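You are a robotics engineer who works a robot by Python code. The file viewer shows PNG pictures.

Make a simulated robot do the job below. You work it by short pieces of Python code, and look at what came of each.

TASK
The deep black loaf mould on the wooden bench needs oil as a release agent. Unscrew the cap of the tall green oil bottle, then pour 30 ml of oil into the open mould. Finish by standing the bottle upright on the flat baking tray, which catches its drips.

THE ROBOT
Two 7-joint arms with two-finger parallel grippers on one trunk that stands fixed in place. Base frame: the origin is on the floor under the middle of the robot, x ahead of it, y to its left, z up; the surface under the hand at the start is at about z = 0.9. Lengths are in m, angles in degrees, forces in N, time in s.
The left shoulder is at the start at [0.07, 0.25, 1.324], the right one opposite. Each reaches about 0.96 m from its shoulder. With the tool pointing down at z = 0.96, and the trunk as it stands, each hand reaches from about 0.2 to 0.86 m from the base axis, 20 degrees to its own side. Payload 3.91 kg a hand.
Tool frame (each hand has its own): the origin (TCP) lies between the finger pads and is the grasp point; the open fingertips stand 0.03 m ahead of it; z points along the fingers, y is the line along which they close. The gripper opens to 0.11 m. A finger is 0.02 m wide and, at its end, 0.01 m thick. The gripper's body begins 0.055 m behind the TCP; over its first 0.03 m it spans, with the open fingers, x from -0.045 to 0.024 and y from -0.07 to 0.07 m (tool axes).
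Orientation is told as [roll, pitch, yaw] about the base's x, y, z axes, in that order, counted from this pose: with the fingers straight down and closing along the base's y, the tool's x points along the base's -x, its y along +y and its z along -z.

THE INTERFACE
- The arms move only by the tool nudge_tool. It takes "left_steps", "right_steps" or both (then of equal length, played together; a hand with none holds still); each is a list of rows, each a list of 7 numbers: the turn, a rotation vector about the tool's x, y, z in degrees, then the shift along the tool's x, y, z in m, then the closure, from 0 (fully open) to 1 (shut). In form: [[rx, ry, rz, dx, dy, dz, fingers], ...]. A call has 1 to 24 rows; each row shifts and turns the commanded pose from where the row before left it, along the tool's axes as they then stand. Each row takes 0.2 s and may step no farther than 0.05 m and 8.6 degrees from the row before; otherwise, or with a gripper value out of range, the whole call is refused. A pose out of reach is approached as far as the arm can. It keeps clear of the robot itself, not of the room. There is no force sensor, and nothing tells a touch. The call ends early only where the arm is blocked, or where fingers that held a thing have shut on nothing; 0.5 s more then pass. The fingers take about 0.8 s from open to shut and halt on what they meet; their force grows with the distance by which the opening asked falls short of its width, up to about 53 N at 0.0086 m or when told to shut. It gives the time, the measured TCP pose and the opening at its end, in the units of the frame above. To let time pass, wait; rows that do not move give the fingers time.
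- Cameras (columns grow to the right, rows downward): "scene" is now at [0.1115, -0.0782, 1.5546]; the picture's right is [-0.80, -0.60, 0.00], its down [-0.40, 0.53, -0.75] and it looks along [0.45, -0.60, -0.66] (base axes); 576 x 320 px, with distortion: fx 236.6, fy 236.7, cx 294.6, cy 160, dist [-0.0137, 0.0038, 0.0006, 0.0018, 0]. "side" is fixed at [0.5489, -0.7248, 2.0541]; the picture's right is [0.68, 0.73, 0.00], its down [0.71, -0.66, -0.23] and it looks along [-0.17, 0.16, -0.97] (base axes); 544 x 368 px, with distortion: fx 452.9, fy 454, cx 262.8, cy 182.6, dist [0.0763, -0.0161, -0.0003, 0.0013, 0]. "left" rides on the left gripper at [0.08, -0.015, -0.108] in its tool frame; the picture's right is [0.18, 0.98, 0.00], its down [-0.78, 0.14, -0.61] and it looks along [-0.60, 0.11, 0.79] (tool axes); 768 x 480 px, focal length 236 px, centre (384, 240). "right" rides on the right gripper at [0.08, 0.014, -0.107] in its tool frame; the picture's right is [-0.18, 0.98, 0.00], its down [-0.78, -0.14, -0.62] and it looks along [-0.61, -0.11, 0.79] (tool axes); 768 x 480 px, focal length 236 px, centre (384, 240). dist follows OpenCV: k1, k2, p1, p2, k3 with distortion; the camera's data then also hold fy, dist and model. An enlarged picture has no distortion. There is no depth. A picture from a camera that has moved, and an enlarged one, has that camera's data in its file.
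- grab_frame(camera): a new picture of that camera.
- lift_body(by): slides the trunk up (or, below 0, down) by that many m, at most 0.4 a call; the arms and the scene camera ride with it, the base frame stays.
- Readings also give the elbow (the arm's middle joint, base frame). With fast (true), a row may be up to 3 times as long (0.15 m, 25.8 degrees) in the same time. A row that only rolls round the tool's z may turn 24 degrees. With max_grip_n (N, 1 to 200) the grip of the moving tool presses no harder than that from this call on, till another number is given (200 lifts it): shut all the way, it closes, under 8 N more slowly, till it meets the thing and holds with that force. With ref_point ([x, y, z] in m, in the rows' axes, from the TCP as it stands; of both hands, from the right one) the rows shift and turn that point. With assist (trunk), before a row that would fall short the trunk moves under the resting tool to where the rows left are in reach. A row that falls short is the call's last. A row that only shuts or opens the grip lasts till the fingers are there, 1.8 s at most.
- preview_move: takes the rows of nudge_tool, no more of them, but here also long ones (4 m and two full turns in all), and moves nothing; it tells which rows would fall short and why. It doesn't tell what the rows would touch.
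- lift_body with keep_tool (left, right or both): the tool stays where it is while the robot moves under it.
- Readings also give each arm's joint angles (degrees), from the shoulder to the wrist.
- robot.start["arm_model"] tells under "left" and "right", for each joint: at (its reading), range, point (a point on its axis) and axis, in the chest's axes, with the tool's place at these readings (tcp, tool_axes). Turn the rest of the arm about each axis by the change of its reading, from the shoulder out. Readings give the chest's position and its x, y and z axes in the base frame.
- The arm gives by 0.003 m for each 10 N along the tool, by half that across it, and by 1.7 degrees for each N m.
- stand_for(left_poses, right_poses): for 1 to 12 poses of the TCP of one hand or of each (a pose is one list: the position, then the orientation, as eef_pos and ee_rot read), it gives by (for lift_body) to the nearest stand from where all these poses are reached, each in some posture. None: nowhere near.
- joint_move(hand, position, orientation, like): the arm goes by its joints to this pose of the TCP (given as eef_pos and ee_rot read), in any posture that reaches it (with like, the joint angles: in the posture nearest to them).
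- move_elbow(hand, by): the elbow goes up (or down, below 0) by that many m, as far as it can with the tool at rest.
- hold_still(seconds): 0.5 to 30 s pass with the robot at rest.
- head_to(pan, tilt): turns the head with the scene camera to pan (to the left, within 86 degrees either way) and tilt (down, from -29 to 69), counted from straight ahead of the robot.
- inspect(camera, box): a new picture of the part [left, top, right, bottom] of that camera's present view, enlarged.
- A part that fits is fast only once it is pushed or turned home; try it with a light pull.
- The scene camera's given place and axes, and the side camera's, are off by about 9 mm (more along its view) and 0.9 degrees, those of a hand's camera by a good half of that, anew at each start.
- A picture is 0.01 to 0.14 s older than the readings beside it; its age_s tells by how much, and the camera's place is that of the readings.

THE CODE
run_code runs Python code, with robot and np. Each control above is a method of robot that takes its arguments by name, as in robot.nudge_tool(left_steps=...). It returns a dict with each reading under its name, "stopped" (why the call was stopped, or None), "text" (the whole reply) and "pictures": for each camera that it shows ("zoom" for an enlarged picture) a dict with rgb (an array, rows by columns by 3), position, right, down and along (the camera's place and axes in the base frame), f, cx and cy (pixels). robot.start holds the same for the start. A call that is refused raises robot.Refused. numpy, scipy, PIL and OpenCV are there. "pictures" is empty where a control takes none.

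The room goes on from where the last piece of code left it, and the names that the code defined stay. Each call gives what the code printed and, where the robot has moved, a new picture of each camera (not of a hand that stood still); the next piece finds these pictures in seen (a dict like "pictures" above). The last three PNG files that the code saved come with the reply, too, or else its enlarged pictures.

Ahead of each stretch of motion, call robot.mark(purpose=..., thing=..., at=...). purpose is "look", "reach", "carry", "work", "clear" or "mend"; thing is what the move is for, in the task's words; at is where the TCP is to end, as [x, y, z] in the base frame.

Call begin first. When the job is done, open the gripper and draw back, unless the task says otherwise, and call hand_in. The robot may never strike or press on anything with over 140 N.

Request:
begin()

```text
The code runs in /workdir/runs/start0.
clock: 0.0
left_eef_pos: [0.6185, -0.0146, 1.3533]
left_ee_rot: [-0.1, 0.0, 0.1]
left_gripper_width: 0.1099
left_joint angles: [111.8, 10.8, -89.5, 73.1, -70.7, 100.3, -115.7]
left_elbow: [0.4389, 0.3026, 1.4697]
right_eef_pos: [0.3754, -0.4994, 1.316]
right_ee_rot: [0.0, 0.2, 0.0]
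right_gripper_width: 0.1097
right_joint angles: [41.9, 92.9, -12.2, 118.2, 106.9, -114.7, 30.6]
right_elbow: [0.0771, -0.6479, 1.3482]
trunk travel left (down, up): [-0.759, 0.181]
chest position: [0.0037, -0.0033, 1.3222]
chest axes: [[1.0, 0.0004, -0.0033], [-0.0004, 1.0, 0.0019], [0.0033, -0.0019, 1.0]]
head pan, tilt: [-53.2, 40.9]
at 0 s; pictures: scene, right, left, side
```

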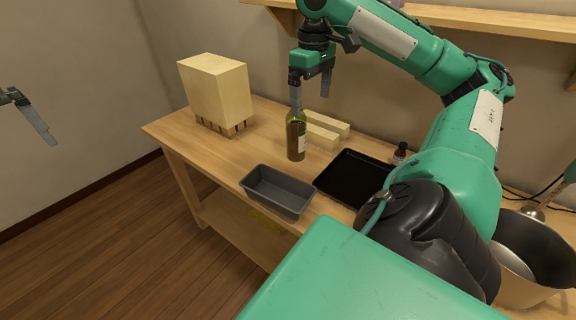

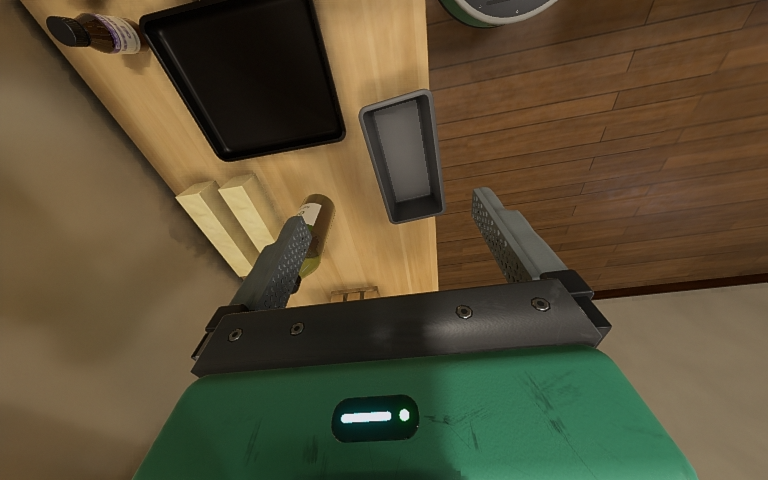

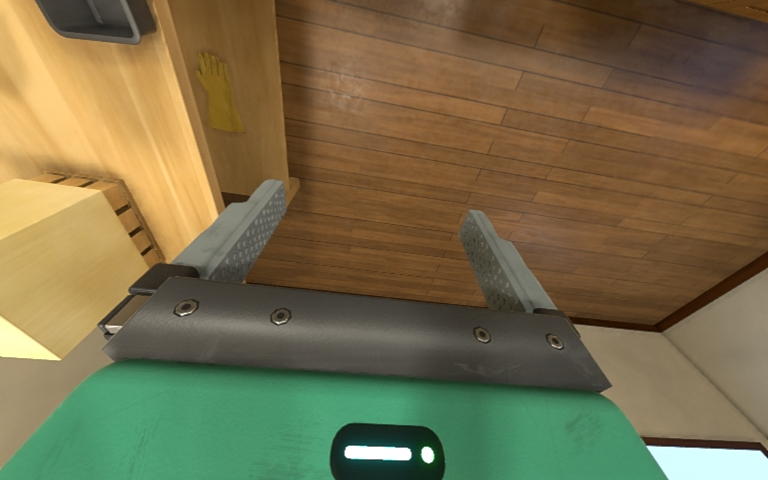

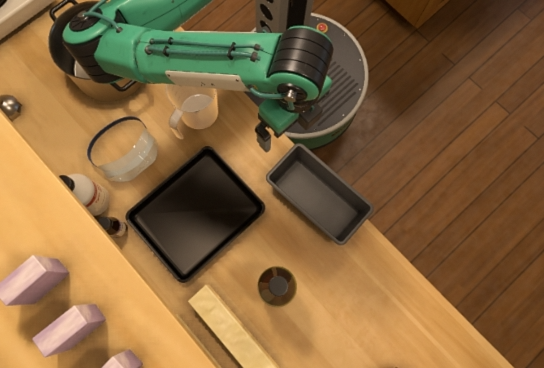

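```python
import json
print(robot.start.keys())
print(json.dumps(robot.start["arm_model"],default=lambda a: np.array(a).tolist()))
for k,p in robot.start["pictures"].items():
    print(k,{a:(b if a!='rgb' else b.shape) for a,b in p.items()})
print(robot.start['text'])
r=robot.inspect(camera="scene",box=[260,80,340,180]); Z1=r['pictures']['zoom']
r=robot.inspect(camera="side",box=[230,240,330,330]); Z2=r['pictures']['zoom']
r=robot.inspect(camera="right",box=[260,170,380,310]); Z3=r['pictures']['zoom']
for p in (Z1,Z2,Z3): print({a:(b if a!='rgb' else b.shape) for a,b in p.items()})
```

```text
dict_keys(['stopped', 'text', 'clock', 'left_eef_pos', 'left_ee_rot', 'left_gripper_width', 'left_joint angles', 'left_elbow', 'right_eef_pos', 'right_ee_rot', 'right_gripper_width', 'right_joint angles', 'right_elbow', 'trunk travel left (down, up)', 'chest position', 'chest axes', 'head pan, tilt', 'pictures', 'arm_model'])
{"left": {"at": [111.81, 10.79, -89.5, 73.11, -70.71, 100.26, -115.73], "range": [[-66.0, 170.0], [-23.0, 147.0], [-147.0, 147.0], [2.0, 144.0], [-164.0, 164.0], [-115.0, 115.0], [-172.0, 172.0]], "point": [[0.0657, 0.1769, 0.0002], [0.0657, 0.2525, 0.0001], [0.175, 0.275, 0.0442], [0.4334, 0.308, 0.1487], [0.5005, 0.2125, 0.177], [0.6081, -0.0102, 0.2231], [0.6084, -0.0104, 0.1681]], "axis": [[0.0, -1.0, 0.0019], [-0.3745, 0.0017, 0.9272], [-0.9108, -0.1879, -0.3676], [0.376, -0.0103, -0.9265], [-0.4276, 0.8852, -0.1834], [0.9001, 0.4356, 0.0039], [-0.0058, 0.0031, 1.0]], "slides": [false, false, false, false, false, false, false], "tcp": [0.6092, -0.0108, 0.0331], "tool_axes": [[-1.0, -0.0016, -0.0058], [-0.0016, 1.0, -0.0031], [0.0058, -0.0031, -1.0]]}, "right": {"at": [41.89, 92.85, -12.23, 118.16, 106.92, -114.69, 30.56], "range": [[-66.0, 170.0], [-23.0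, 147.0], [-147.0, 147.0], [2.0, 144.0], [-164.0, 164.0], [-115.0, 115.0], [-172.0, 172.0]], "point": [[0.0657, -0.1719, 0.0009], [0.0657, -0.2475, 0.001], [0.0617, -0.3674, 0.0057], [0.0697, -0.6472, 0.0265], [0.1697, -0.6101, 0.0817], [0.366, -0.4936, 0.1875], [0.3663, -0.4938, 0.1325]], "axis": [[0.0, -1.0, 0.0019], [-0.7423, -0.0013, -0.6701], [-0.0333, -0.9987, 0.0388], [-0.4969, 0.0502, 0.8664], [0.7803, 0.4628, 0.4207], [0.508, -0.8613, 0.0054], [0.0055, -0.003, -1.0]], "slides": [false, false, false, false, false, false, false], "tcp": [0.367, -0.4942, -0.0025], "tool_axes": [[-1.0, 0.0004, -0.0055], [0.0004, 1.0, -0.003], [0.0055, -0.003, -1.0]]}}
scene {'position': array([ 0.1115, -0.0782,  1.5546]), 'right': array([-0.8002, -0.5997,  0.0015]), 'down': array([-0.3954,  0.5258, -0.7531]), 'along': array([ 0.4509, -0.6033, -0.6579]), 'f': 236.6, 'cx': 294.6, 'cy': 160.0, 'fy': 236.7, 'dist': array([-0.0137,  0.0038,  0.0006,  0.0018,  0.    ]), 'model': 'radial', 'age_s': 0.053, 'rgb': (320, 576, 3)}
right {'position': array([ 0.2962, -0.484 ,  1.4229]), 'right': array([0.1783, 0.984 , 0.0015]), 'down': array([ 0.7756, -0.1415,  0.6151]), 'along': array([ 0.6054, -0.1085, -0.7884]), 'f': 236.2, 'cx': 384.0, 'cy': 240.0, 'age_s': 0.039, 'rgb': (480, 768, 3)}
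left {'position': array([ 0.5372, -0.0308,  1.4594]), 'right': array([-0.1789,  0.9838,  0.0018]), 'down': array([0.7766, 0.1401, 0.6143]), 'along': array([ 0.6041,  0.1113, -0.7891]), 'f': 236.2, 'cx': 384.0, 'cy': 240.0, 'age_s': 0.039, 'rgb': (480, 768, 3)}
side {'position': array([ 0.5489, -0.7248,  2.0541]), 'right': array([0.6809, 0.7323, 0.    ]), 'down': array([ 0.713, -0.663, -0.228]), 'along': array([-0.167 ,  0.1553, -0.9737]), 'f': 452.9, 'cx': 262.8, 'cy': 182.6, 'fy': 454.0, 'dist': array([ 0.0763, -0.0161, -0.0003,  0.0013,  0.    ]), 'model': 'radial', 'age_s': 0.034, 'rgb': (368, 544, 3)}
clock: 0.0
left_eef_pos: [0.6185, -0.0146, 1.3533]
left_ee_rot: [-0.1, 0.0, 0.1]
left_gripper_width: 0.1099
left_joint angles: [111.8, 10.8, -89.5, 73.1, -70.7, 100.3, -115.7]
left_elbow: [0.4389, 0.3026, 1.4697]
right_eef_pos: [0.3754, -0.4994, 1.316]
right_ee_rot: [0.0, 0.2, 0.0]
right_gripper_width: 0.1097
right_joint angles: [41.9, 92.9, -12.2, 118.2, 106.9, -114.7, 30.6]
right_elbow: [0.0771, -0.6479, 1.3482]
trunk travel left (down, up): [-0.759, 0.181]
chest position: [0.0037, -0.0033, 1.3222]
chest axes: [[1.0, 0.0004, -0.0033], [-0.0004, 1.0, 0.0019], [0.0033, -0.0019, 1.0]]
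head pan, tilt: [-53.2, 40.9]
{'position': array([ 0.1115, -0.0782,  1.5546]), 'right': array([-0.8002, -0.5997,  0.0015]), 'down': array([-0.3954,  0.5258, -0.7531]), 'along': array([ 0.4509, -0.6033, -0.6579]), 'f': 755.0, 'cx': 270.9, 'cy': 256.0, 'age_s': 0.053, 'rgb': (320, 576, 3)}
{'position': array([ 0.5489, -0.7248,  2.0541]), 'right': array([0.6809, 0.7323, 0.    ]), 'down': array([ 0.713, -0.663, -0.228]), 'along': array([-0.167 ,  0.1553, -0.9737]), 'f': 1891.7, 'cx': 200.5, 'cy': -238.4, 'age_s': 0.034, 'rgb': (371, 544, 3)}
{'position': array([ 0.2962, -0.484 ,  1.4229]), 'right': array([0.1783, 0.984 , 0.0015]), 'down': array([ 0.7756, -0.1415,  0.6151]), 'along': array([ 0.6054, -0.1085, -0.7884]), 'f': 810.0, 'cx': 603.4, 'cy': 240.0, 'age_s': 0.039, 'rgb': (480, 768, 3)}
at 0 s; pictures: 002_zoom.png, 003_zoom.png, 004_zoom.png
```

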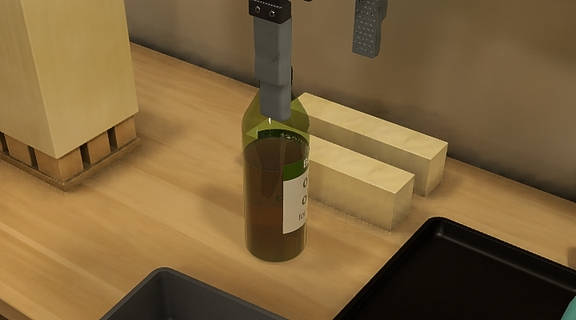

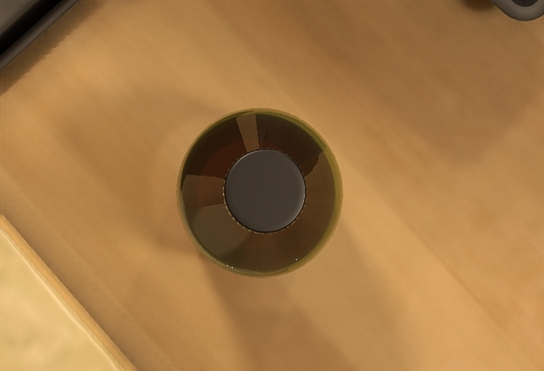

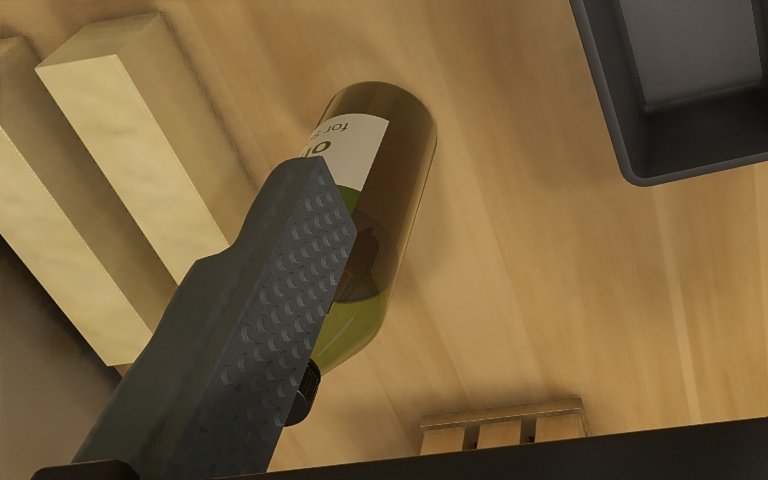

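```python
import cv2
from PIL import Image
from scipy.spatial.transform import Rotation as Rot
from scipy.optimize import least_squares
np.set_printoptions(precision=4,suppress=True,linewidth=150)
def cam_R(p):
    M=np.array([p['right'],p['down'],p['along']],float).T
    U,S,Vt=np.linalg.svd(M); return U@Vt
def ray(p,u,v):
    fx=p['f']; fy=p.get('fy',fx)
    if 'dist' in p:
        K=np.array([[fx,0,p['cx']],[0,fy,p['cy']],[0,0,1]])
        x,y=cv2.undistortPoints(np.array([[[u,v]]],float),K,np.array(p['dist'],float)).ravel()
    else: x,y=(u-p['cx'])/fx,(v-p['cy'])/fy
    d=cam_R(p)@np.array([x,y,1]); return np.array(p['position'],float),d/np.linalg.norm(d)
def onz(p,u,v,z):
    o,d=ray(p,u,v); return o+d*(z-o[2])/d[2]
def proj(p,X):
    X=np.atleast_2d(np.array(X,float)); c=(X-p['position'])@cam_R(p)
    fx=p['f']; fy=p.get('fy',fx)
    K=np.array([[fx,0,p['cx']],[0,fy,p['cy']],[0,0,1]])
    return cv2.projectPoints(c,np.zeros(3),np.zeros(3),K,np.array(p.get('dist',np.zeros(5)),float))[0].reshape(-1,2)
def tri(*obs):
    A=np.zeros((3,3));b=np.zeros(3);rs=[ray(*o) for o in obs]
    for o,d in rs:
        M=np.eye(3)-np.outer(d,d);A+=M;b+=M@o
    X=np.linalg.solve(A,b)
    return X,[round(float(np.linalg.norm(np.cross(X-o,d))),4) for o,d in rs]
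def zoom(cam,box):
    return robot.inspect(camera=cam,box=[int(b) for b in box])['pictures']['zoom']
def save(img,name,s=1):
    if isinstance(img,dict): img=img['rgb']
    img=np.ascontiguousarray(img)
    if s!=1: img=cv2.resize(img,None,fx=s,fy=s,interpolation=cv2.INTER_CUBIC)
    Image.fromarray(img).save(name)
S0=robot.start['pictures']
M1=zoom('scene',[225,140,405,240]); M2=zoom('side',[110,120,390,300]); M3=zoom('right',[120,0,460,240])
save(M1,'a.png',2);save(M2,'b.png',2);save(M3,'c.png',1.5)
```

```text
at 0 s; pictures: a.png, b.png, c.png
```

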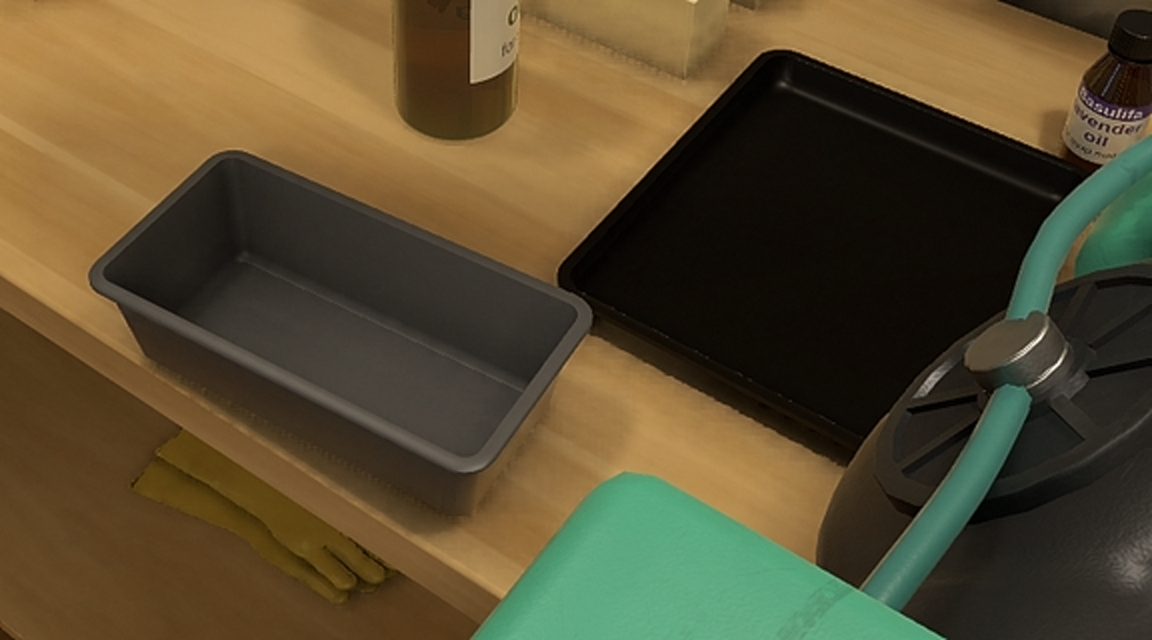

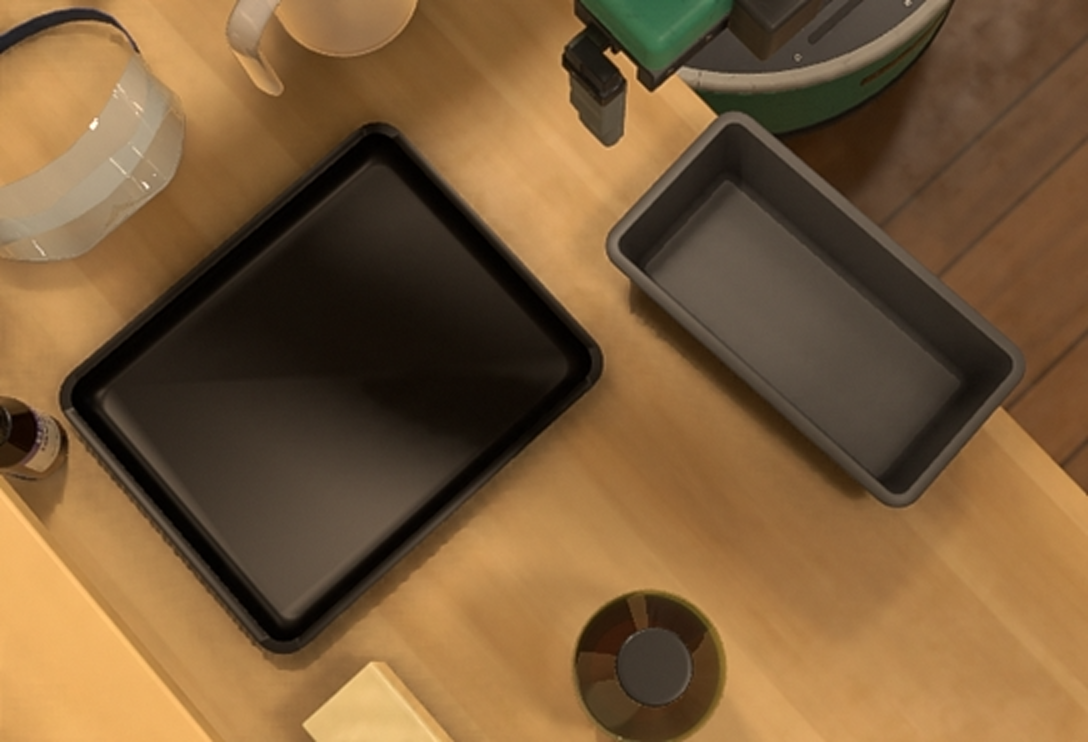

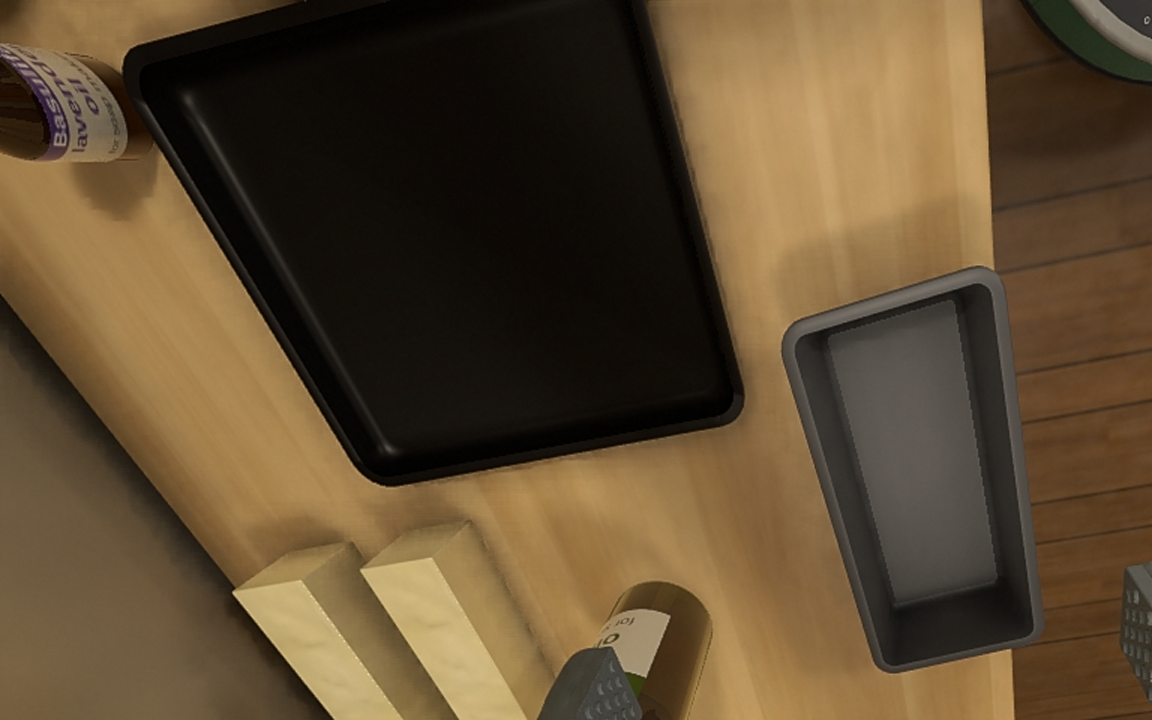

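```python
pts={'m+-':[(M1,225/2,151/2),(M2,897/2,506/2),(M3,882/1.5,670/1.5)],
'm++':[(M1,90/2,277/2),(M2,1025/2,365/2),(M3,1040/1.5,643/1.5)],
'm-+':[(M1,472/2,472/2),(M2,733/2,112/2),(M3,995/1.5,270/1.5)],
'm--':[(M1,593/2,312/2),(M2,607/2,243/2),(M3,787/1.5,328/1.5)],
'mf+-':[(M1,243/2,255/2),(M2,882/2,483/2),(M3,893/1.5,606/1.5)],
'soap-+':[(Z1,393,193),(M2,376/2,661/2),(M3,432/1.5,559/1.5)],
'soap--':[(Z1,414,175),(M2,303/2,724/2),(M3,361/1.5,571/1.5)],
't++':[(M1,557/2,277/2),(M2,603/2,365/2),(M3,738/1.5,420/1.5)],
't+-':[(M1,772/2,50/2),(M2,283/2,654/2),(M3,375/1.5,484/1.5)],
't--':[(M2,60/2,398/2),(M3,127/1.5,50/1.5)],
'cap':[(Z2,265,191),(Z3,290,405)],
}
for k,o in pts.items(): print(k,*tri(*o))
print(onz(Z2,265,191,1.15),onz(Z2,260,192,1.05),onz(Z1,275,243,0.9),onz(Z3,380,125,0.9))
print(onz(M2,375/2,122/2,0.925))
A=zoom('scene',[130,0,400,150]);B=zoom('side',[0,0,272,184]);C=zoom('side',[0,184,272,368])
save(A,'a.png',2);save(B,'b.png',2);save(C,'c.png',2)
```

```text
m+- [ 0.5992 -0.5194  0.9719] [0.0011, 0.0003, 0.0009]
m++ [ 0.5904 -0.4016  0.9753] [0.0035, 0.0012, 0.0024]
m-+ [ 0.3518 -0.4201  0.9797] [0.0002, 0.0005, 0.0006]
m-- [ 0.3597 -0.5362  0.9789] [0.0012, 0.0014, 0.0019]
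mf+- [ 0.5828 -0.5055  0.9072] [0.0015, 0.0026, 0.0019]
soap-+ [ 0.455  -0.8102  0.9704] [0.0047, 0.0034, 0.0019]
soap-- [ 0.454  -0.8655  0.9686] [0.0048, 0.0047, 0.0013]
t++ [ 0.4108 -0.5851  0.9322] [0.0013, 0.0023, 0.001]
t+- [ 0.4101 -0.8523  0.9252] [0.0053, 0.0053, 0.0018]
t-- [ 0.1787 -0.8583  0.904 ] [0.0005, 0.0005]
cap [ 0.5683 -0.6942  1.1592] [0.0058, 0.0058]
[ 0.5648 -0.6986  1.15  ] [ 0.5652 -0.6979  1.05  ] [ 0.5716 -0.703   0.9   ] [ 0.5625 -0.6987  0.9   ]
[ 0.1843 -0.5848  0.925 ]
at 0 s; pictures: a.png, b.png, c.png
```

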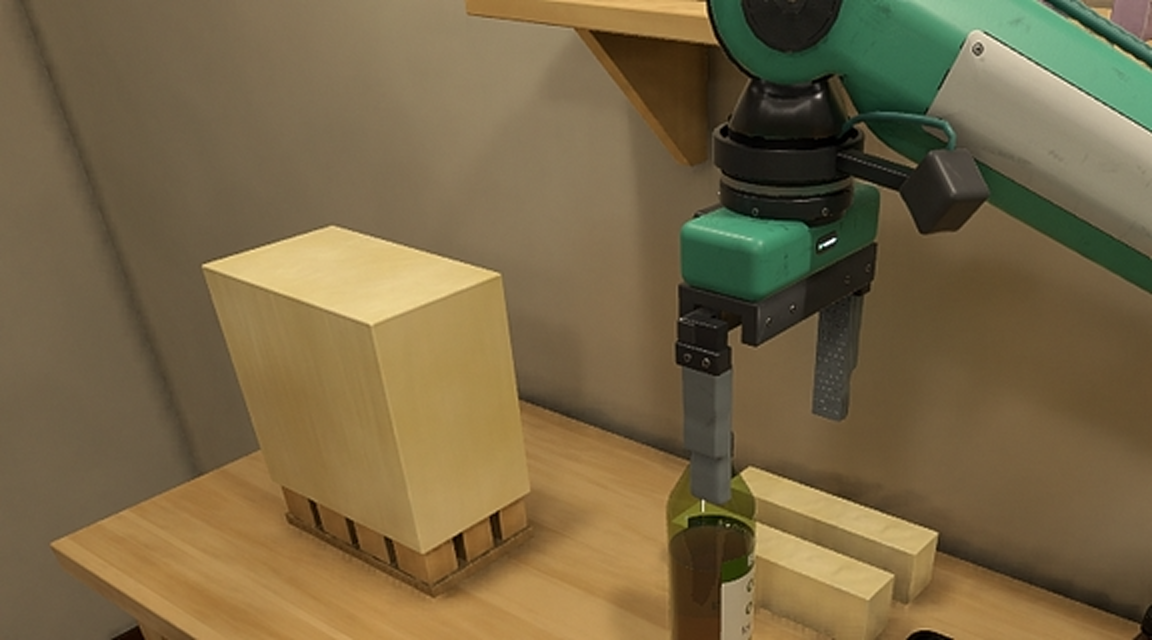

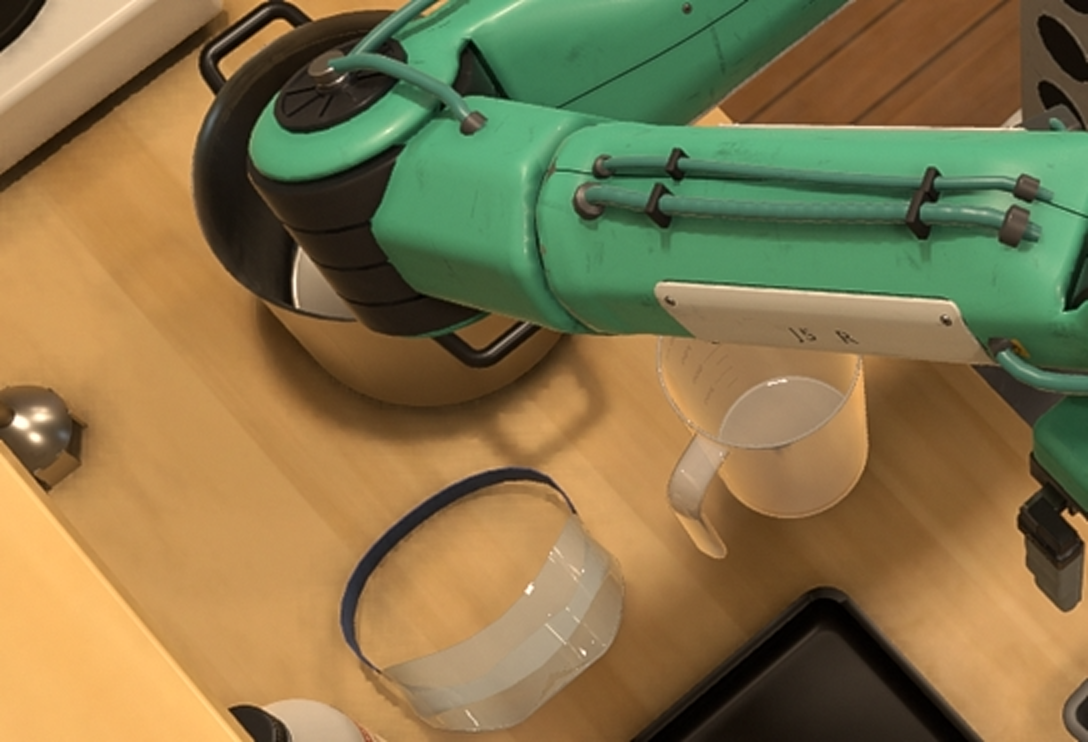

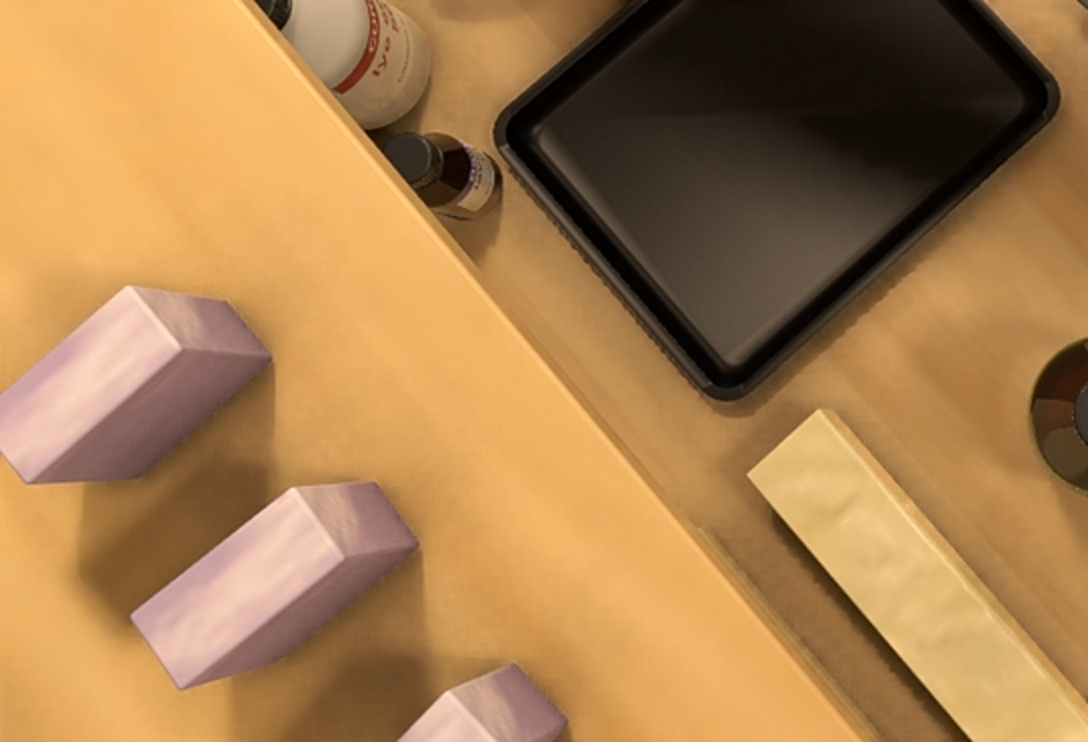

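```python
AM=robot.start['arm_model']
R0=np.diag([-1.,1,-1])
def rpy2R(r): return Rot.from_euler('xyz',r,degrees=True).as_matrix()@R0
def R2rpy(R): return Rot.from_matrix(R@R0.T).as_euler('xyz',degrees=True)
ST=dict(robot.start)
def fk(h,q,st=None):
    st=st or ST
    m=AM[h]; R=np.eye(3); t=np.zeros(3); P=[]
    for i in range(7):
        a=np.array(m['axis'][i]);a=a/np.linalg.norm(a);p=np.array(m['point'][i])
        P.append(R@p+t)
        Ri=Rot.from_rotvec(a*np.radians(q[i]-m['at'][i])).as_matrix()
        t=R@(p-Ri@p)+t; R=R@Ri
    C=np.array(st['chest axes']).T; c=np.array(st['chest position'])
    return C@(R@np.array(m['tcp'])+t)+c, C@R@np.array(m['tool_axes']).T, np.array(P)@C.T+c
def ik(h,p,R,q0,w=0.0005,margin=3,elb=None):
    rg=np.array(AM[h]['range'],float); lo=rg[:,0]+margin; hi=rg[:,1]-margin
    q0=np.clip(np.array(q0,float),lo+.01,hi-.01)
    def f(q):
        pp,RR,P=fk(h,q)
        e=[(pp-p)*100,Rot.from_matrix(RR@R.T).as_rotvec()*30,(q-q0)*w]
        if elb is not None: e.append((P[3]-elb)*0.5)
        return np.concatenate(e)
    s=least_squares(f,q0,bounds=(lo,hi))
    return s.x,np.linalg.norm(s.fun[:6])
for h in ('left','right'):
    p,R,P=fk(h,ST[h+'_joint angles']); print(p,R2rpy(R),P[3])
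# bench edge
print('edge',onz(M3,982/1.5,0,0.9),onz(M3,1013/1.5,715/1.5,0.9),onz(S0['side'],514,367,0.9),onz(S0['scene'],140,128,0.9))
# shelf edge
for z in (1.3,1.35,1.4,1.45,1.5):
    print(z,onz(C,250/2,0,z),onz(C,870/2,741/2,z),onz(S0['scene'],575,16,z),onz(S0['scene'],405,3,z),onz(A,467/2,14/2,z))
print('block',tri((A,372/2,324/2),(S0['left'],102,190)),onz(A,436/2,597/2,0.9),onz(A,533/2,533/2,0.9))
print('jug',onz(B,795/2,445/2,0.9),'pot',onz(B,425/2,255/2,0.9))
D=zoom('scene',[380,0,576,110]); save(D,'a.png',2)
E=zoom('scene',[250,105,346,165]); save(E,'b.png',2)
F=zoom('right',[250,185,378,305]); save(F,'c.png',1.5)
```

```text
[ 0.613  -0.0137  1.3532] [-0.0444 -0.1069  0.1614] [0.4375 0.3047 1.47  ]
[ 0.3707 -0.4974  1.3179] [-0.1416 -0.1648 -0.0457] [ 0.0735 -0.6505  1.3475]
edge [ 0.2402 -0.4073  0.9   ] [ 0.7178 -0.4129  0.9   ] [ 1.0692 -0.4128  0.9   ] [ 1.3272 -0.4073  0.9   ]
1.3 [ 0.1928 -0.8514  1.3   ] [ 0.5874 -0.8548  1.3   ] [-0.2316 -2.2432  1.3   ] [ 0.6737 -2.1201  1.3   ] [ 1.6231 -1.4317  1.3   ]
1.35 [ 0.2164 -0.843   1.35  ] [ 0.5849 -0.8462  1.35  ] [-0.1642 -1.818   1.35  ] [ 0.5633 -1.7191  1.35  ] [ 1.3262 -1.1659  1.35  ]
1.4 [ 0.24   -0.8347  1.4   ] [ 0.5823 -0.8376  1.4   ] [-0.0969 -1.3928  1.4   ] [ 0.4529 -1.3181  1.4   ] [ 1.0294 -0.9001  1.4   ]
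1.45 [ 0.2636 -0.8263  1.45  ] [ 0.5798 -0.829   1.45  ] [-0.0295 -0.9677  1.45  ] [ 0.3425 -0.9171  1.45  ] [ 0.7325 -0.6343  1.45  ]
1.5 [ 0.2872 -0.8179  1.5   ] [ 0.5772 -0.8204  1.5   ] [ 0.0379 -0.5425  1.5   ] [ 0.2321 -0.5161  1.5   ] [ 0.4357 -0.3685  1.5   ]
block (array([ 0.7352, -0.4408,  1.2208]), [0.083, 0.083]) [ 0.8837 -0.6136  0.9   ] [ 0.8894 -0.772   0.9   ]
jug [ 0.0897 -0.53    0.9   ] pot [-0.1867 -0.624   0.9   ]
at 0 s; pictures: a.png, b.png, c.png
```

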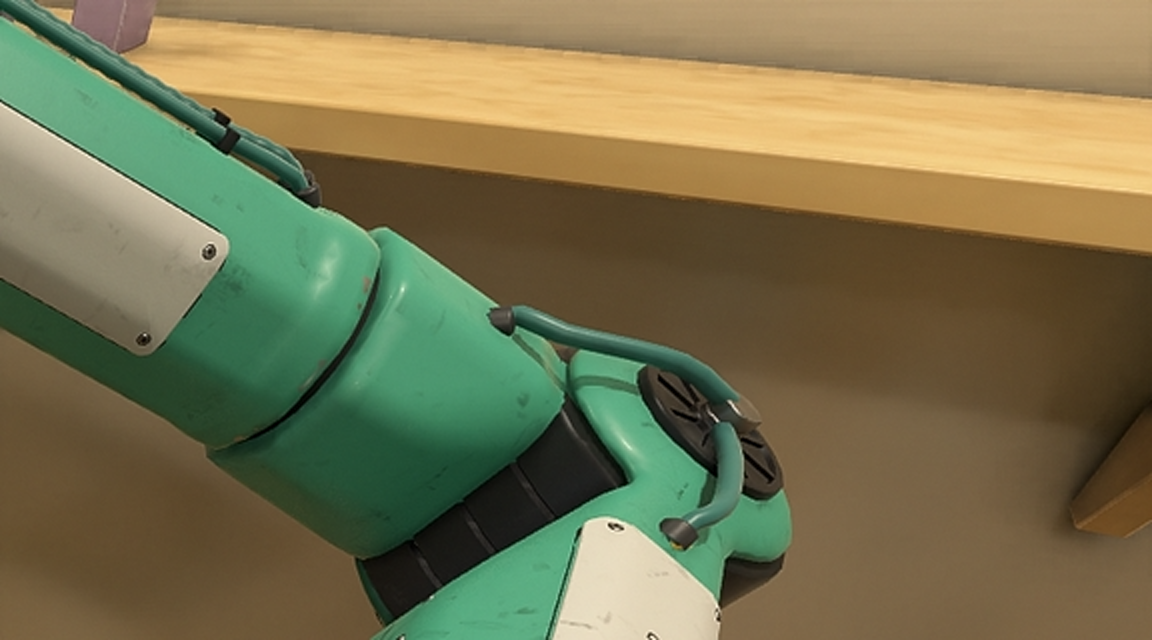

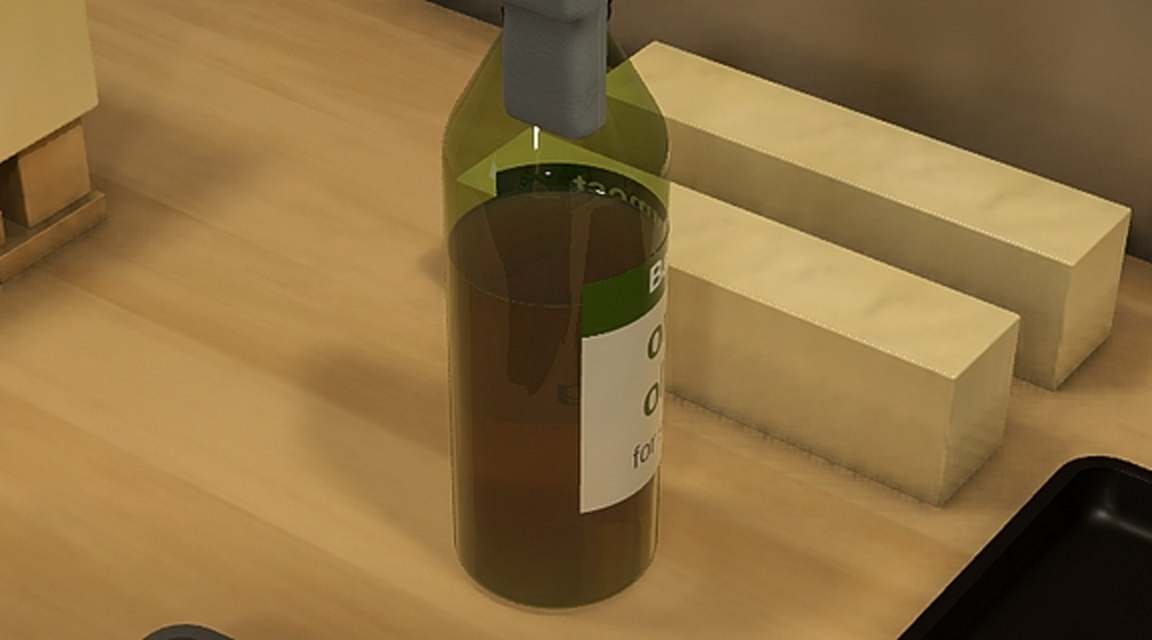

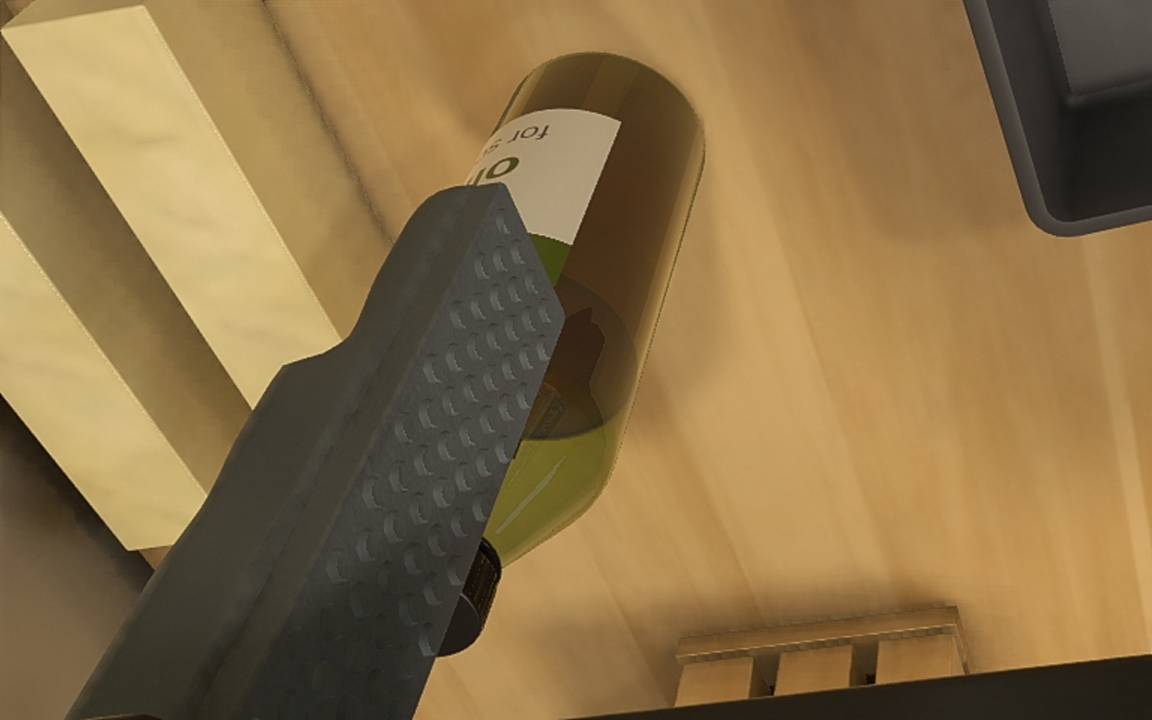

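```python
def Rside(psi,tilt=0,pitch=0):
    c,s=np.cos(np.radians(psi)),np.sin(np.radians(psi))
    z=np.array([c,s,0]);x=np.array([0,0,1.]);y=np.cross(z,x)
    R=np.array([x,y,z]).T
    return R@Rot.from_euler('z',-tilt,degrees=True).as_matrix()@Rot.from_euler('y',-pitch,degrees=True).as_matrix()
print(Rside(0,80)[:,0],Rside(0,0,10)[:,2])
keys=[('pre',[0.474,-0.657,1.07],Rside(-25)),('grasp',[0.565,-0.699,1.02],Rside(-25)),('lift',[0.55,-0.6,1.13],Rside(-15)),
('unscrew',[0.50,-0.2,1.08],Rside(30)),('prepour',[0.466,-0.6,1.10],Rside(-10,40)),('pour',[0.466,-0.62,1.035],Rside(-10,82)),('up',[0.38,-0.68,1.09],Rside(-40)),('tray',[0.31,-0.715,1.025],Rside(-70))]
for seed in ([30,70,-12,90,100,30,170],[30,70,-12,90,100,30,-170],[30,70,-12,90,-80,-40,0],[20,80,20,100,-80,-40,0]):
    q=np.array(seed,float);print('seed',seed)
    for n,p,R in keys:
        q,e=ik('right',np.array(p),R,q); P=fk('right',q)[2]
        print(n,q.round(0),round(e,3),'elb',P[3].round(3),'wr',P[5].round(3))
q=np.array(ST['left_joint angles'])
for yaw in (-60,-30,30,90,150,210,250):
    q,e=ik('left',np.array([0.5,-0.2,1.23]),rpy2R([0,0,yaw]),q);P=fk('left',q)[2];print(yaw,q.round(0),round(e,3),P[3])
```

```text
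[0.     0.9848 0.1736] [ 0.9848  0.     -0.1736]
seed [30, 70, -12, 90, 100, 30, 170]
pre [  1.  97. -53. 110. 132.  65. 149.] 0.0 elb [ 0.081 -0.65   1.359] wr [ 0.302 -0.577  1.07 ]
grasp [ 12.  80. -50.  89. 126.  48. 144.] 0.0 elb [ 0.099 -0.643  1.245] wr [ 0.393 -0.619  1.02 ]
lift [ 13.  94. -49. 112. 134.  49. 138.] 0.0 elb [ 0.079 -0.651  1.341] wr [ 0.366 -0.551  1.13 ]
unscrew [ 23.  65. -62. 130. 123.  33. 109.] 0.0 elb [ 0.151 -0.607  1.158] wr [ 0.335 -0.295  1.08 ]
prepour [ 22. 102. -72. 117. 117.  57. 114.] 0.0 elb [ 0.052 -0.646  1.382] wr [ 0.279 -0.567  1.1  ]
pour [ 19.  94. -74. 107. 111.  60.  76.] 0.0 elb [ 0.071 -0.651  1.335] wr [ 0.279 -0.587  1.035]
up [ 29. 104. -85. 120. 140.  77. 145.] 0.0 elb [ 0.034 -0.644  1.389] wr [ 0.234 -0.558  1.09 ]
tray [  59.   94. -117.  115.  161.  100.  143.] 0.001 elb [ 0.054 -0.651  1.321] wr [ 0.245 -0.536  1.025]
seed [30, 70, -12, 90, 100, 30, -170]
pre [ -63.  140.  -30.  111.  157.   94. -169.] 0.922 elb [ 0.343 -0.518  1.442] wr [ 0.301 -0.579  1.079]
grasp [ -63.  133.  -21.   95.  151.   74. -169.] 5.123 elb [ 0.317 -0.547  1.428] wr [ 0.379 -0.631  1.072]
lift [ -55.  144.  -29.  110.  149.   87. -169.] 1.835 elb [ 0.34  -0.494  1.49 ] wr [ 0.364 -0.566  1.128]
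unscrew [ -58.  144.   -1.  119.  104.   69. -169.] 14.722 elb [ 0.356 -0.486  1.475] wr [ 0.415 -0.396  1.121]
prepour [ -63.  144.  -49.  104.  136.  101. -169.] 15.643 elb [ 0.356 -0.498  1.454] wr [ 0.274 -0.679  1.141]
pour [ -63.  144.  -50.   79.  112.   73. -169.] 32.193 elb [ 0.356 -0.498  1.454] wr [ 0.379 -0.775  1.209]
up [ -57.  134.  -39.  120.  161.  100. -169.] 1.887 elb [ 0.303 -0.548  1.455] wr [ 0.223 -0.571  1.094]
tray [ -51.  114.  -41.  115.  161.   99. -169.] 11.238 elb [ 0.199 -0.621  1.406] wr [ 0.153 -0.588  1.04 ]
seed [30, 70, -12, 90, -80, -40, 0]
pre [ -0.  98. -51. 110. -48. -65. -31.] 0.0 elb [ 0.082 -0.649  1.359] wr [ 0.302 -0.577  1.07 ]
grasp [ 11.  80. -48.  89. -54. -48. -37.] 0.0 elb [ 0.099 -0.642  1.244] wr [ 0.393 -0.619  1.02 ]
lift [ 12.  94. -48. 112. -46. -49. -42.] 0.0 elb [ 0.079 -0.651  1.342] wr [ 0.366 -0.551  1.13 ]
unscrew [ 23.  65. -61. 130. -57. -33. -72.] 0.0 elb [ 0.15  -0.606  1.156] wr [ 0.335 -0.295  1.08 ]
prepour [ 22. 102. -72. 117. -63. -57. -66.] 0.0 elb [ 0.053 -0.646  1.382] wr [ 0.279 -0.567  1.1  ]
pour [  19.   94.  -74.  107.  -69.  -60. -104.] 0.0 elb [ 0.071 -0.651  1.335] wr [ 0.279 -0.587  1.035]
up [ 29. 104. -85. 120. -40. -77. -35.] 0.0 elb [ 0.035 -0.644  1.39 ] wr [ 0.234 -0.558  1.09 ]
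tray [  28.   94.  -88.  115.  -17. -100.  -35.] 0.0 elb [ 0.067 -0.651  1.329] wr [ 0.245 -0.536  1.025]
seed [20, 80, 20, 100, -80, -40, 0]
pre [-51.  66.  24. 110. -53. -40. -56.] 0.0 elb [-0.038 -0.62   1.212] wr [ 0.302 -0.577  1.07 ]
grasp [-15.  59.   1.  89. -59. -27. -58.] 0.0 elb [ 0.037 -0.594  1.119] wr [ 0.393 -0.619  1.02 ]
lift [-34.  70.  17. 112. -40. -32. -70.] 0.0 elb [ 0.012 -0.629  1.204] wr [ 0.366 -0.551  1.13 ]
unscrew [ -1.  54. -32. 130. -39. -19. -98.] 0.0 elb [ 0.084 -0.567  1.077] wr [ 0.335 -0.295  1.08 ]
prepour [ -44.   51.   32.  117.  -49.  -13. -114.] 0.0 elb [-0.09  -0.566  1.134] wr [ 0.279 -0.567  1.1  ]
pour [ -45.   56.   22.  107.  -85.  -22. -117.] 0.0 elb [-0.071 -0.588  1.158] wr [ 0.279 -0.587  1.035]
up [-45.  39.  36. 120. -38. -36. -91.] 0.0 elb [-0.133 -0.514  1.099] wr [ 0.234 -0.558  1.09 ]
tray [-34.  27.  31. 115. -50. -57. -93.] 0.0 elb [-0.114 -0.443  1.023] wr [ 0.245 -0.536  1.025]
-60 [ 102.   -9.  -90.   76.  -78.   91. -154.] 0.0 [0.452  0.1672 1.4072]
-30 [ 104.   -9.  -91.   76.  -76.   90. -125.] 0.0 [0.4498 0.1671 1.4168]
30 [108.  -9. -96.  76. -70.  86. -66.] 0.0 [0.4421 0.1653 1.4423]
90 [ 114.  -10. -103.   76.  -63.   80.   -8.] 0.0 [0.4286 0.1594 1.4748]
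150 [ 121.  -12. -111.   76.  -53.   73.   47.] 0.0 [0.4058 0.146  1.5135]
210 [ 129.  -16. -121.   76.  -39.   67.  100.] 0.0 [0.3708 0.1209 1.5528]
250 [ 135.  -20. -128.   76.  -28.   63.  134.] 0.0 [0.3422 0.0981 1.5736]
at 0 s; pictures: none, as the robot has not moved
```

```python
RF1=zoom('right',[180,205,372,345]);RF2=zoom('right',[440,175,632,325]);LF1=zoom('left',[130,170,322,330]);LF2=zoom('left',[430,200,622,355])
save(RF1,'a.png',1.5);save(RF2,'b.png',1.5)
save(np.hstack([LF1['rgb'],LF2['rgb']]),'c.png',1)
def path_report(h,q0,q1,n=11):
    for s in np.linspace(0,1,n):
        q=np.array(q0)*(1-s)+np.array(q1)*s;p,R,P=fk(h,q)
        print(round(s,2),'tcp',p.round(3),'z',R[:,2].round(2),'cam',(p+R@[0.08,0,-0.108]).round(3),'wr',P[5].round(3),'el',P[3].round(3))
for seed in ([10,92,-50,110,-50,-60,-33],[10,92,-50,110,130,60,147]):
    q1,e=ik('right',np.array([0.474,-0.657,1.06]),Rside(-25),seed);print(q1,e)
    path_report('right',ST['right_joint angles'],q1)
```

```text
[  5.0561  95.6726 -56.3695 109.327  -49.3055 -64.5057 -32.0076] 5.451967771123384e-06
0.0 tcp [ 0.371 -0.497  1.318] z [ 0. -0. -1.] cam [ 0.29  -0.497  1.426] wr [ 0.37  -0.497  1.508] el [ 0.074 -0.651  1.348]
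0.1 tcp [ 0.404 -0.538  1.279] z [ 0.05 -0.18 -0.98] cam [ 0.318 -0.519  1.38 ] wr [ 0.394 -0.504  1.465] el [ 0.075 -0.651  1.347]
0.2 tcp [ 0.428 -0.583  1.244] z [ 0.09 -0.38 -0.92] cam [ 0.339 -0.547  1.338] wr [ 0.411 -0.511  1.419] el [ 0.075 -0.651  1.347]
0.3 tcp [ 0.445 -0.627  1.217] z [ 0.12 -0.57 -0.81] cam [ 0.353 -0.578  1.301] wr [ 0.422 -0.519  1.371] el [ 0.076 -0.651  1.347]
0.4 tcp [ 0.457 -0.665  1.196] z [ 0.17 -0.73 -0.66] cam [ 0.362 -0.608  1.272] wr [ 0.425 -0.527  1.322] el [ 0.077 -0.651  1.347]
0.5 tcp [ 0.467 -0.695  1.181] z [ 0.24 -0.84 -0.48] cam [ 0.369 -0.634  1.249] wr [ 0.422 -0.535  1.273] el [ 0.077 -0.651  1.346]
0.6 tcp [ 0.476 -0.712  1.167] z [ 0.34 -0.89 -0.3 ] cam [ 0.375 -0.651  1.232] wr [ 0.411 -0.543  1.224] el [ 0.078 -0.651  1.346]
0.7 tcp [ 0.483 -0.716  1.152] z [ 0.48 -0.87 -0.14] cam [ 0.381 -0.658  1.217] wr [ 0.393 -0.551  1.178] el [ 0.078 -0.651  1.346]
0.8 tcp [ 0.488 -0.707  1.13 ] z [ 0.63 -0.78 -0.02] cam [ 0.385 -0.653  1.198] wr [ 0.369 -0.56   1.134] el [ 0.078 -0.651  1.346]
0.9 tcp [ 0.487 -0.686  1.1  ] z [ 0.78 -0.62  0.03] cam [ 0.385 -0.637  1.173] wr [ 0.338 -0.568  1.095] el [ 0.078 -0.651  1.346]
1.0 tcp [ 0.474 -0.657  1.06 ] z [ 0.91 -0.42 -0.  ] cam [ 0.376 -0.611  1.14 ] wr [ 0.302 -0.577  1.06 ] el [ 0.079 -0.65   1.346]
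[  5.059   95.6775 -56.3682 109.3105 130.6975  64.4989 147.9995] 5.448524087534335e-06
0.0 tcp [ 0.371 -0.497  1.318] z [ 0. -0. -1.] cam [ 0.29  -0.497  1.426] wr [ 0.37  -0.497  1.508] el [ 0.074 -0.651  1.348]
0.1 tcp [ 0.416 -0.468  1.28 ] z [ 0.11  0.19 -0.97] cam [ 0.326 -0.47   1.38 ] wr [ 0.394 -0.504  1.465] el [ 0.075 -0.651  1.347]
0.2 tcp [ 0.456 -0.443  1.248] z [ 0.24  0.36 -0.9 ] cam [ 0.361 -0.443  1.342] wr [ 0.411 -0.511  1.419] el [ 0.075 -0.651  1.347]
0.3 tcp [ 0.493 -0.429  1.22 ] z [ 0.38  0.47 -0.8 ] cam [ 0.396 -0.424  1.313] wr [ 0.422 -0.519  1.371] el [ 0.076 -0.651  1.347]
0.4 tcp [ 0.525 -0.427  1.195] z [ 0.53  0.52 -0.67] cam [ 0.429 -0.417  1.289] wr [ 0.425 -0.527  1.322] el [ 0.077 -0.651  1.347]
0.5 tcp [ 0.551 -0.44   1.17 ] z [ 0.68  0.5  -0.54] cam [ 0.458 -0.426  1.266] wr [ 0.422 -0.535  1.273] el [ 0.077 -0.651  1.346]
0.6 tcp [ 0.566 -0.468  1.144] z [ 0.82  0.39 -0.42] cam [ 0.477 -0.451  1.243] wr [ 0.411 -0.543  1.224] el [ 0.078 -0.651  1.346]
0.7 tcp [ 0.568 -0.508  1.118] z [ 0.92  0.23 -0.31] cam [ 0.48  -0.488  1.218] wr [ 0.393 -0.551  1.178] el [ 0.078 -0.651  1.346]
0.8 tcp [ 0.554 -0.556  1.094] z [ 0.98  0.02 -0.21] cam [ 0.464 -0.532  1.191] wr [ 0.369 -0.56   1.134] el [ 0.078 -0.651  1.346]
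0.9 tcp [ 0.522 -0.608  1.073] z [ 0.97 -0.21 -0.11] cam [ 0.429 -0.575  1.164] wr [ 0.338 -0.568  1.095] el [ 0.078 -0.651  1.346]
1.0 tcp [ 0.474 -0.657  1.06 ] z [ 0.91 -0.42 -0.  ] cam [ 0.376 -0.611  1.14 ] wr [ 0.302 -0.577  1.06 ] el [ 0.079 -0.65   1.346]
at 0 s; pictures: a.png, b.png, c.png
```

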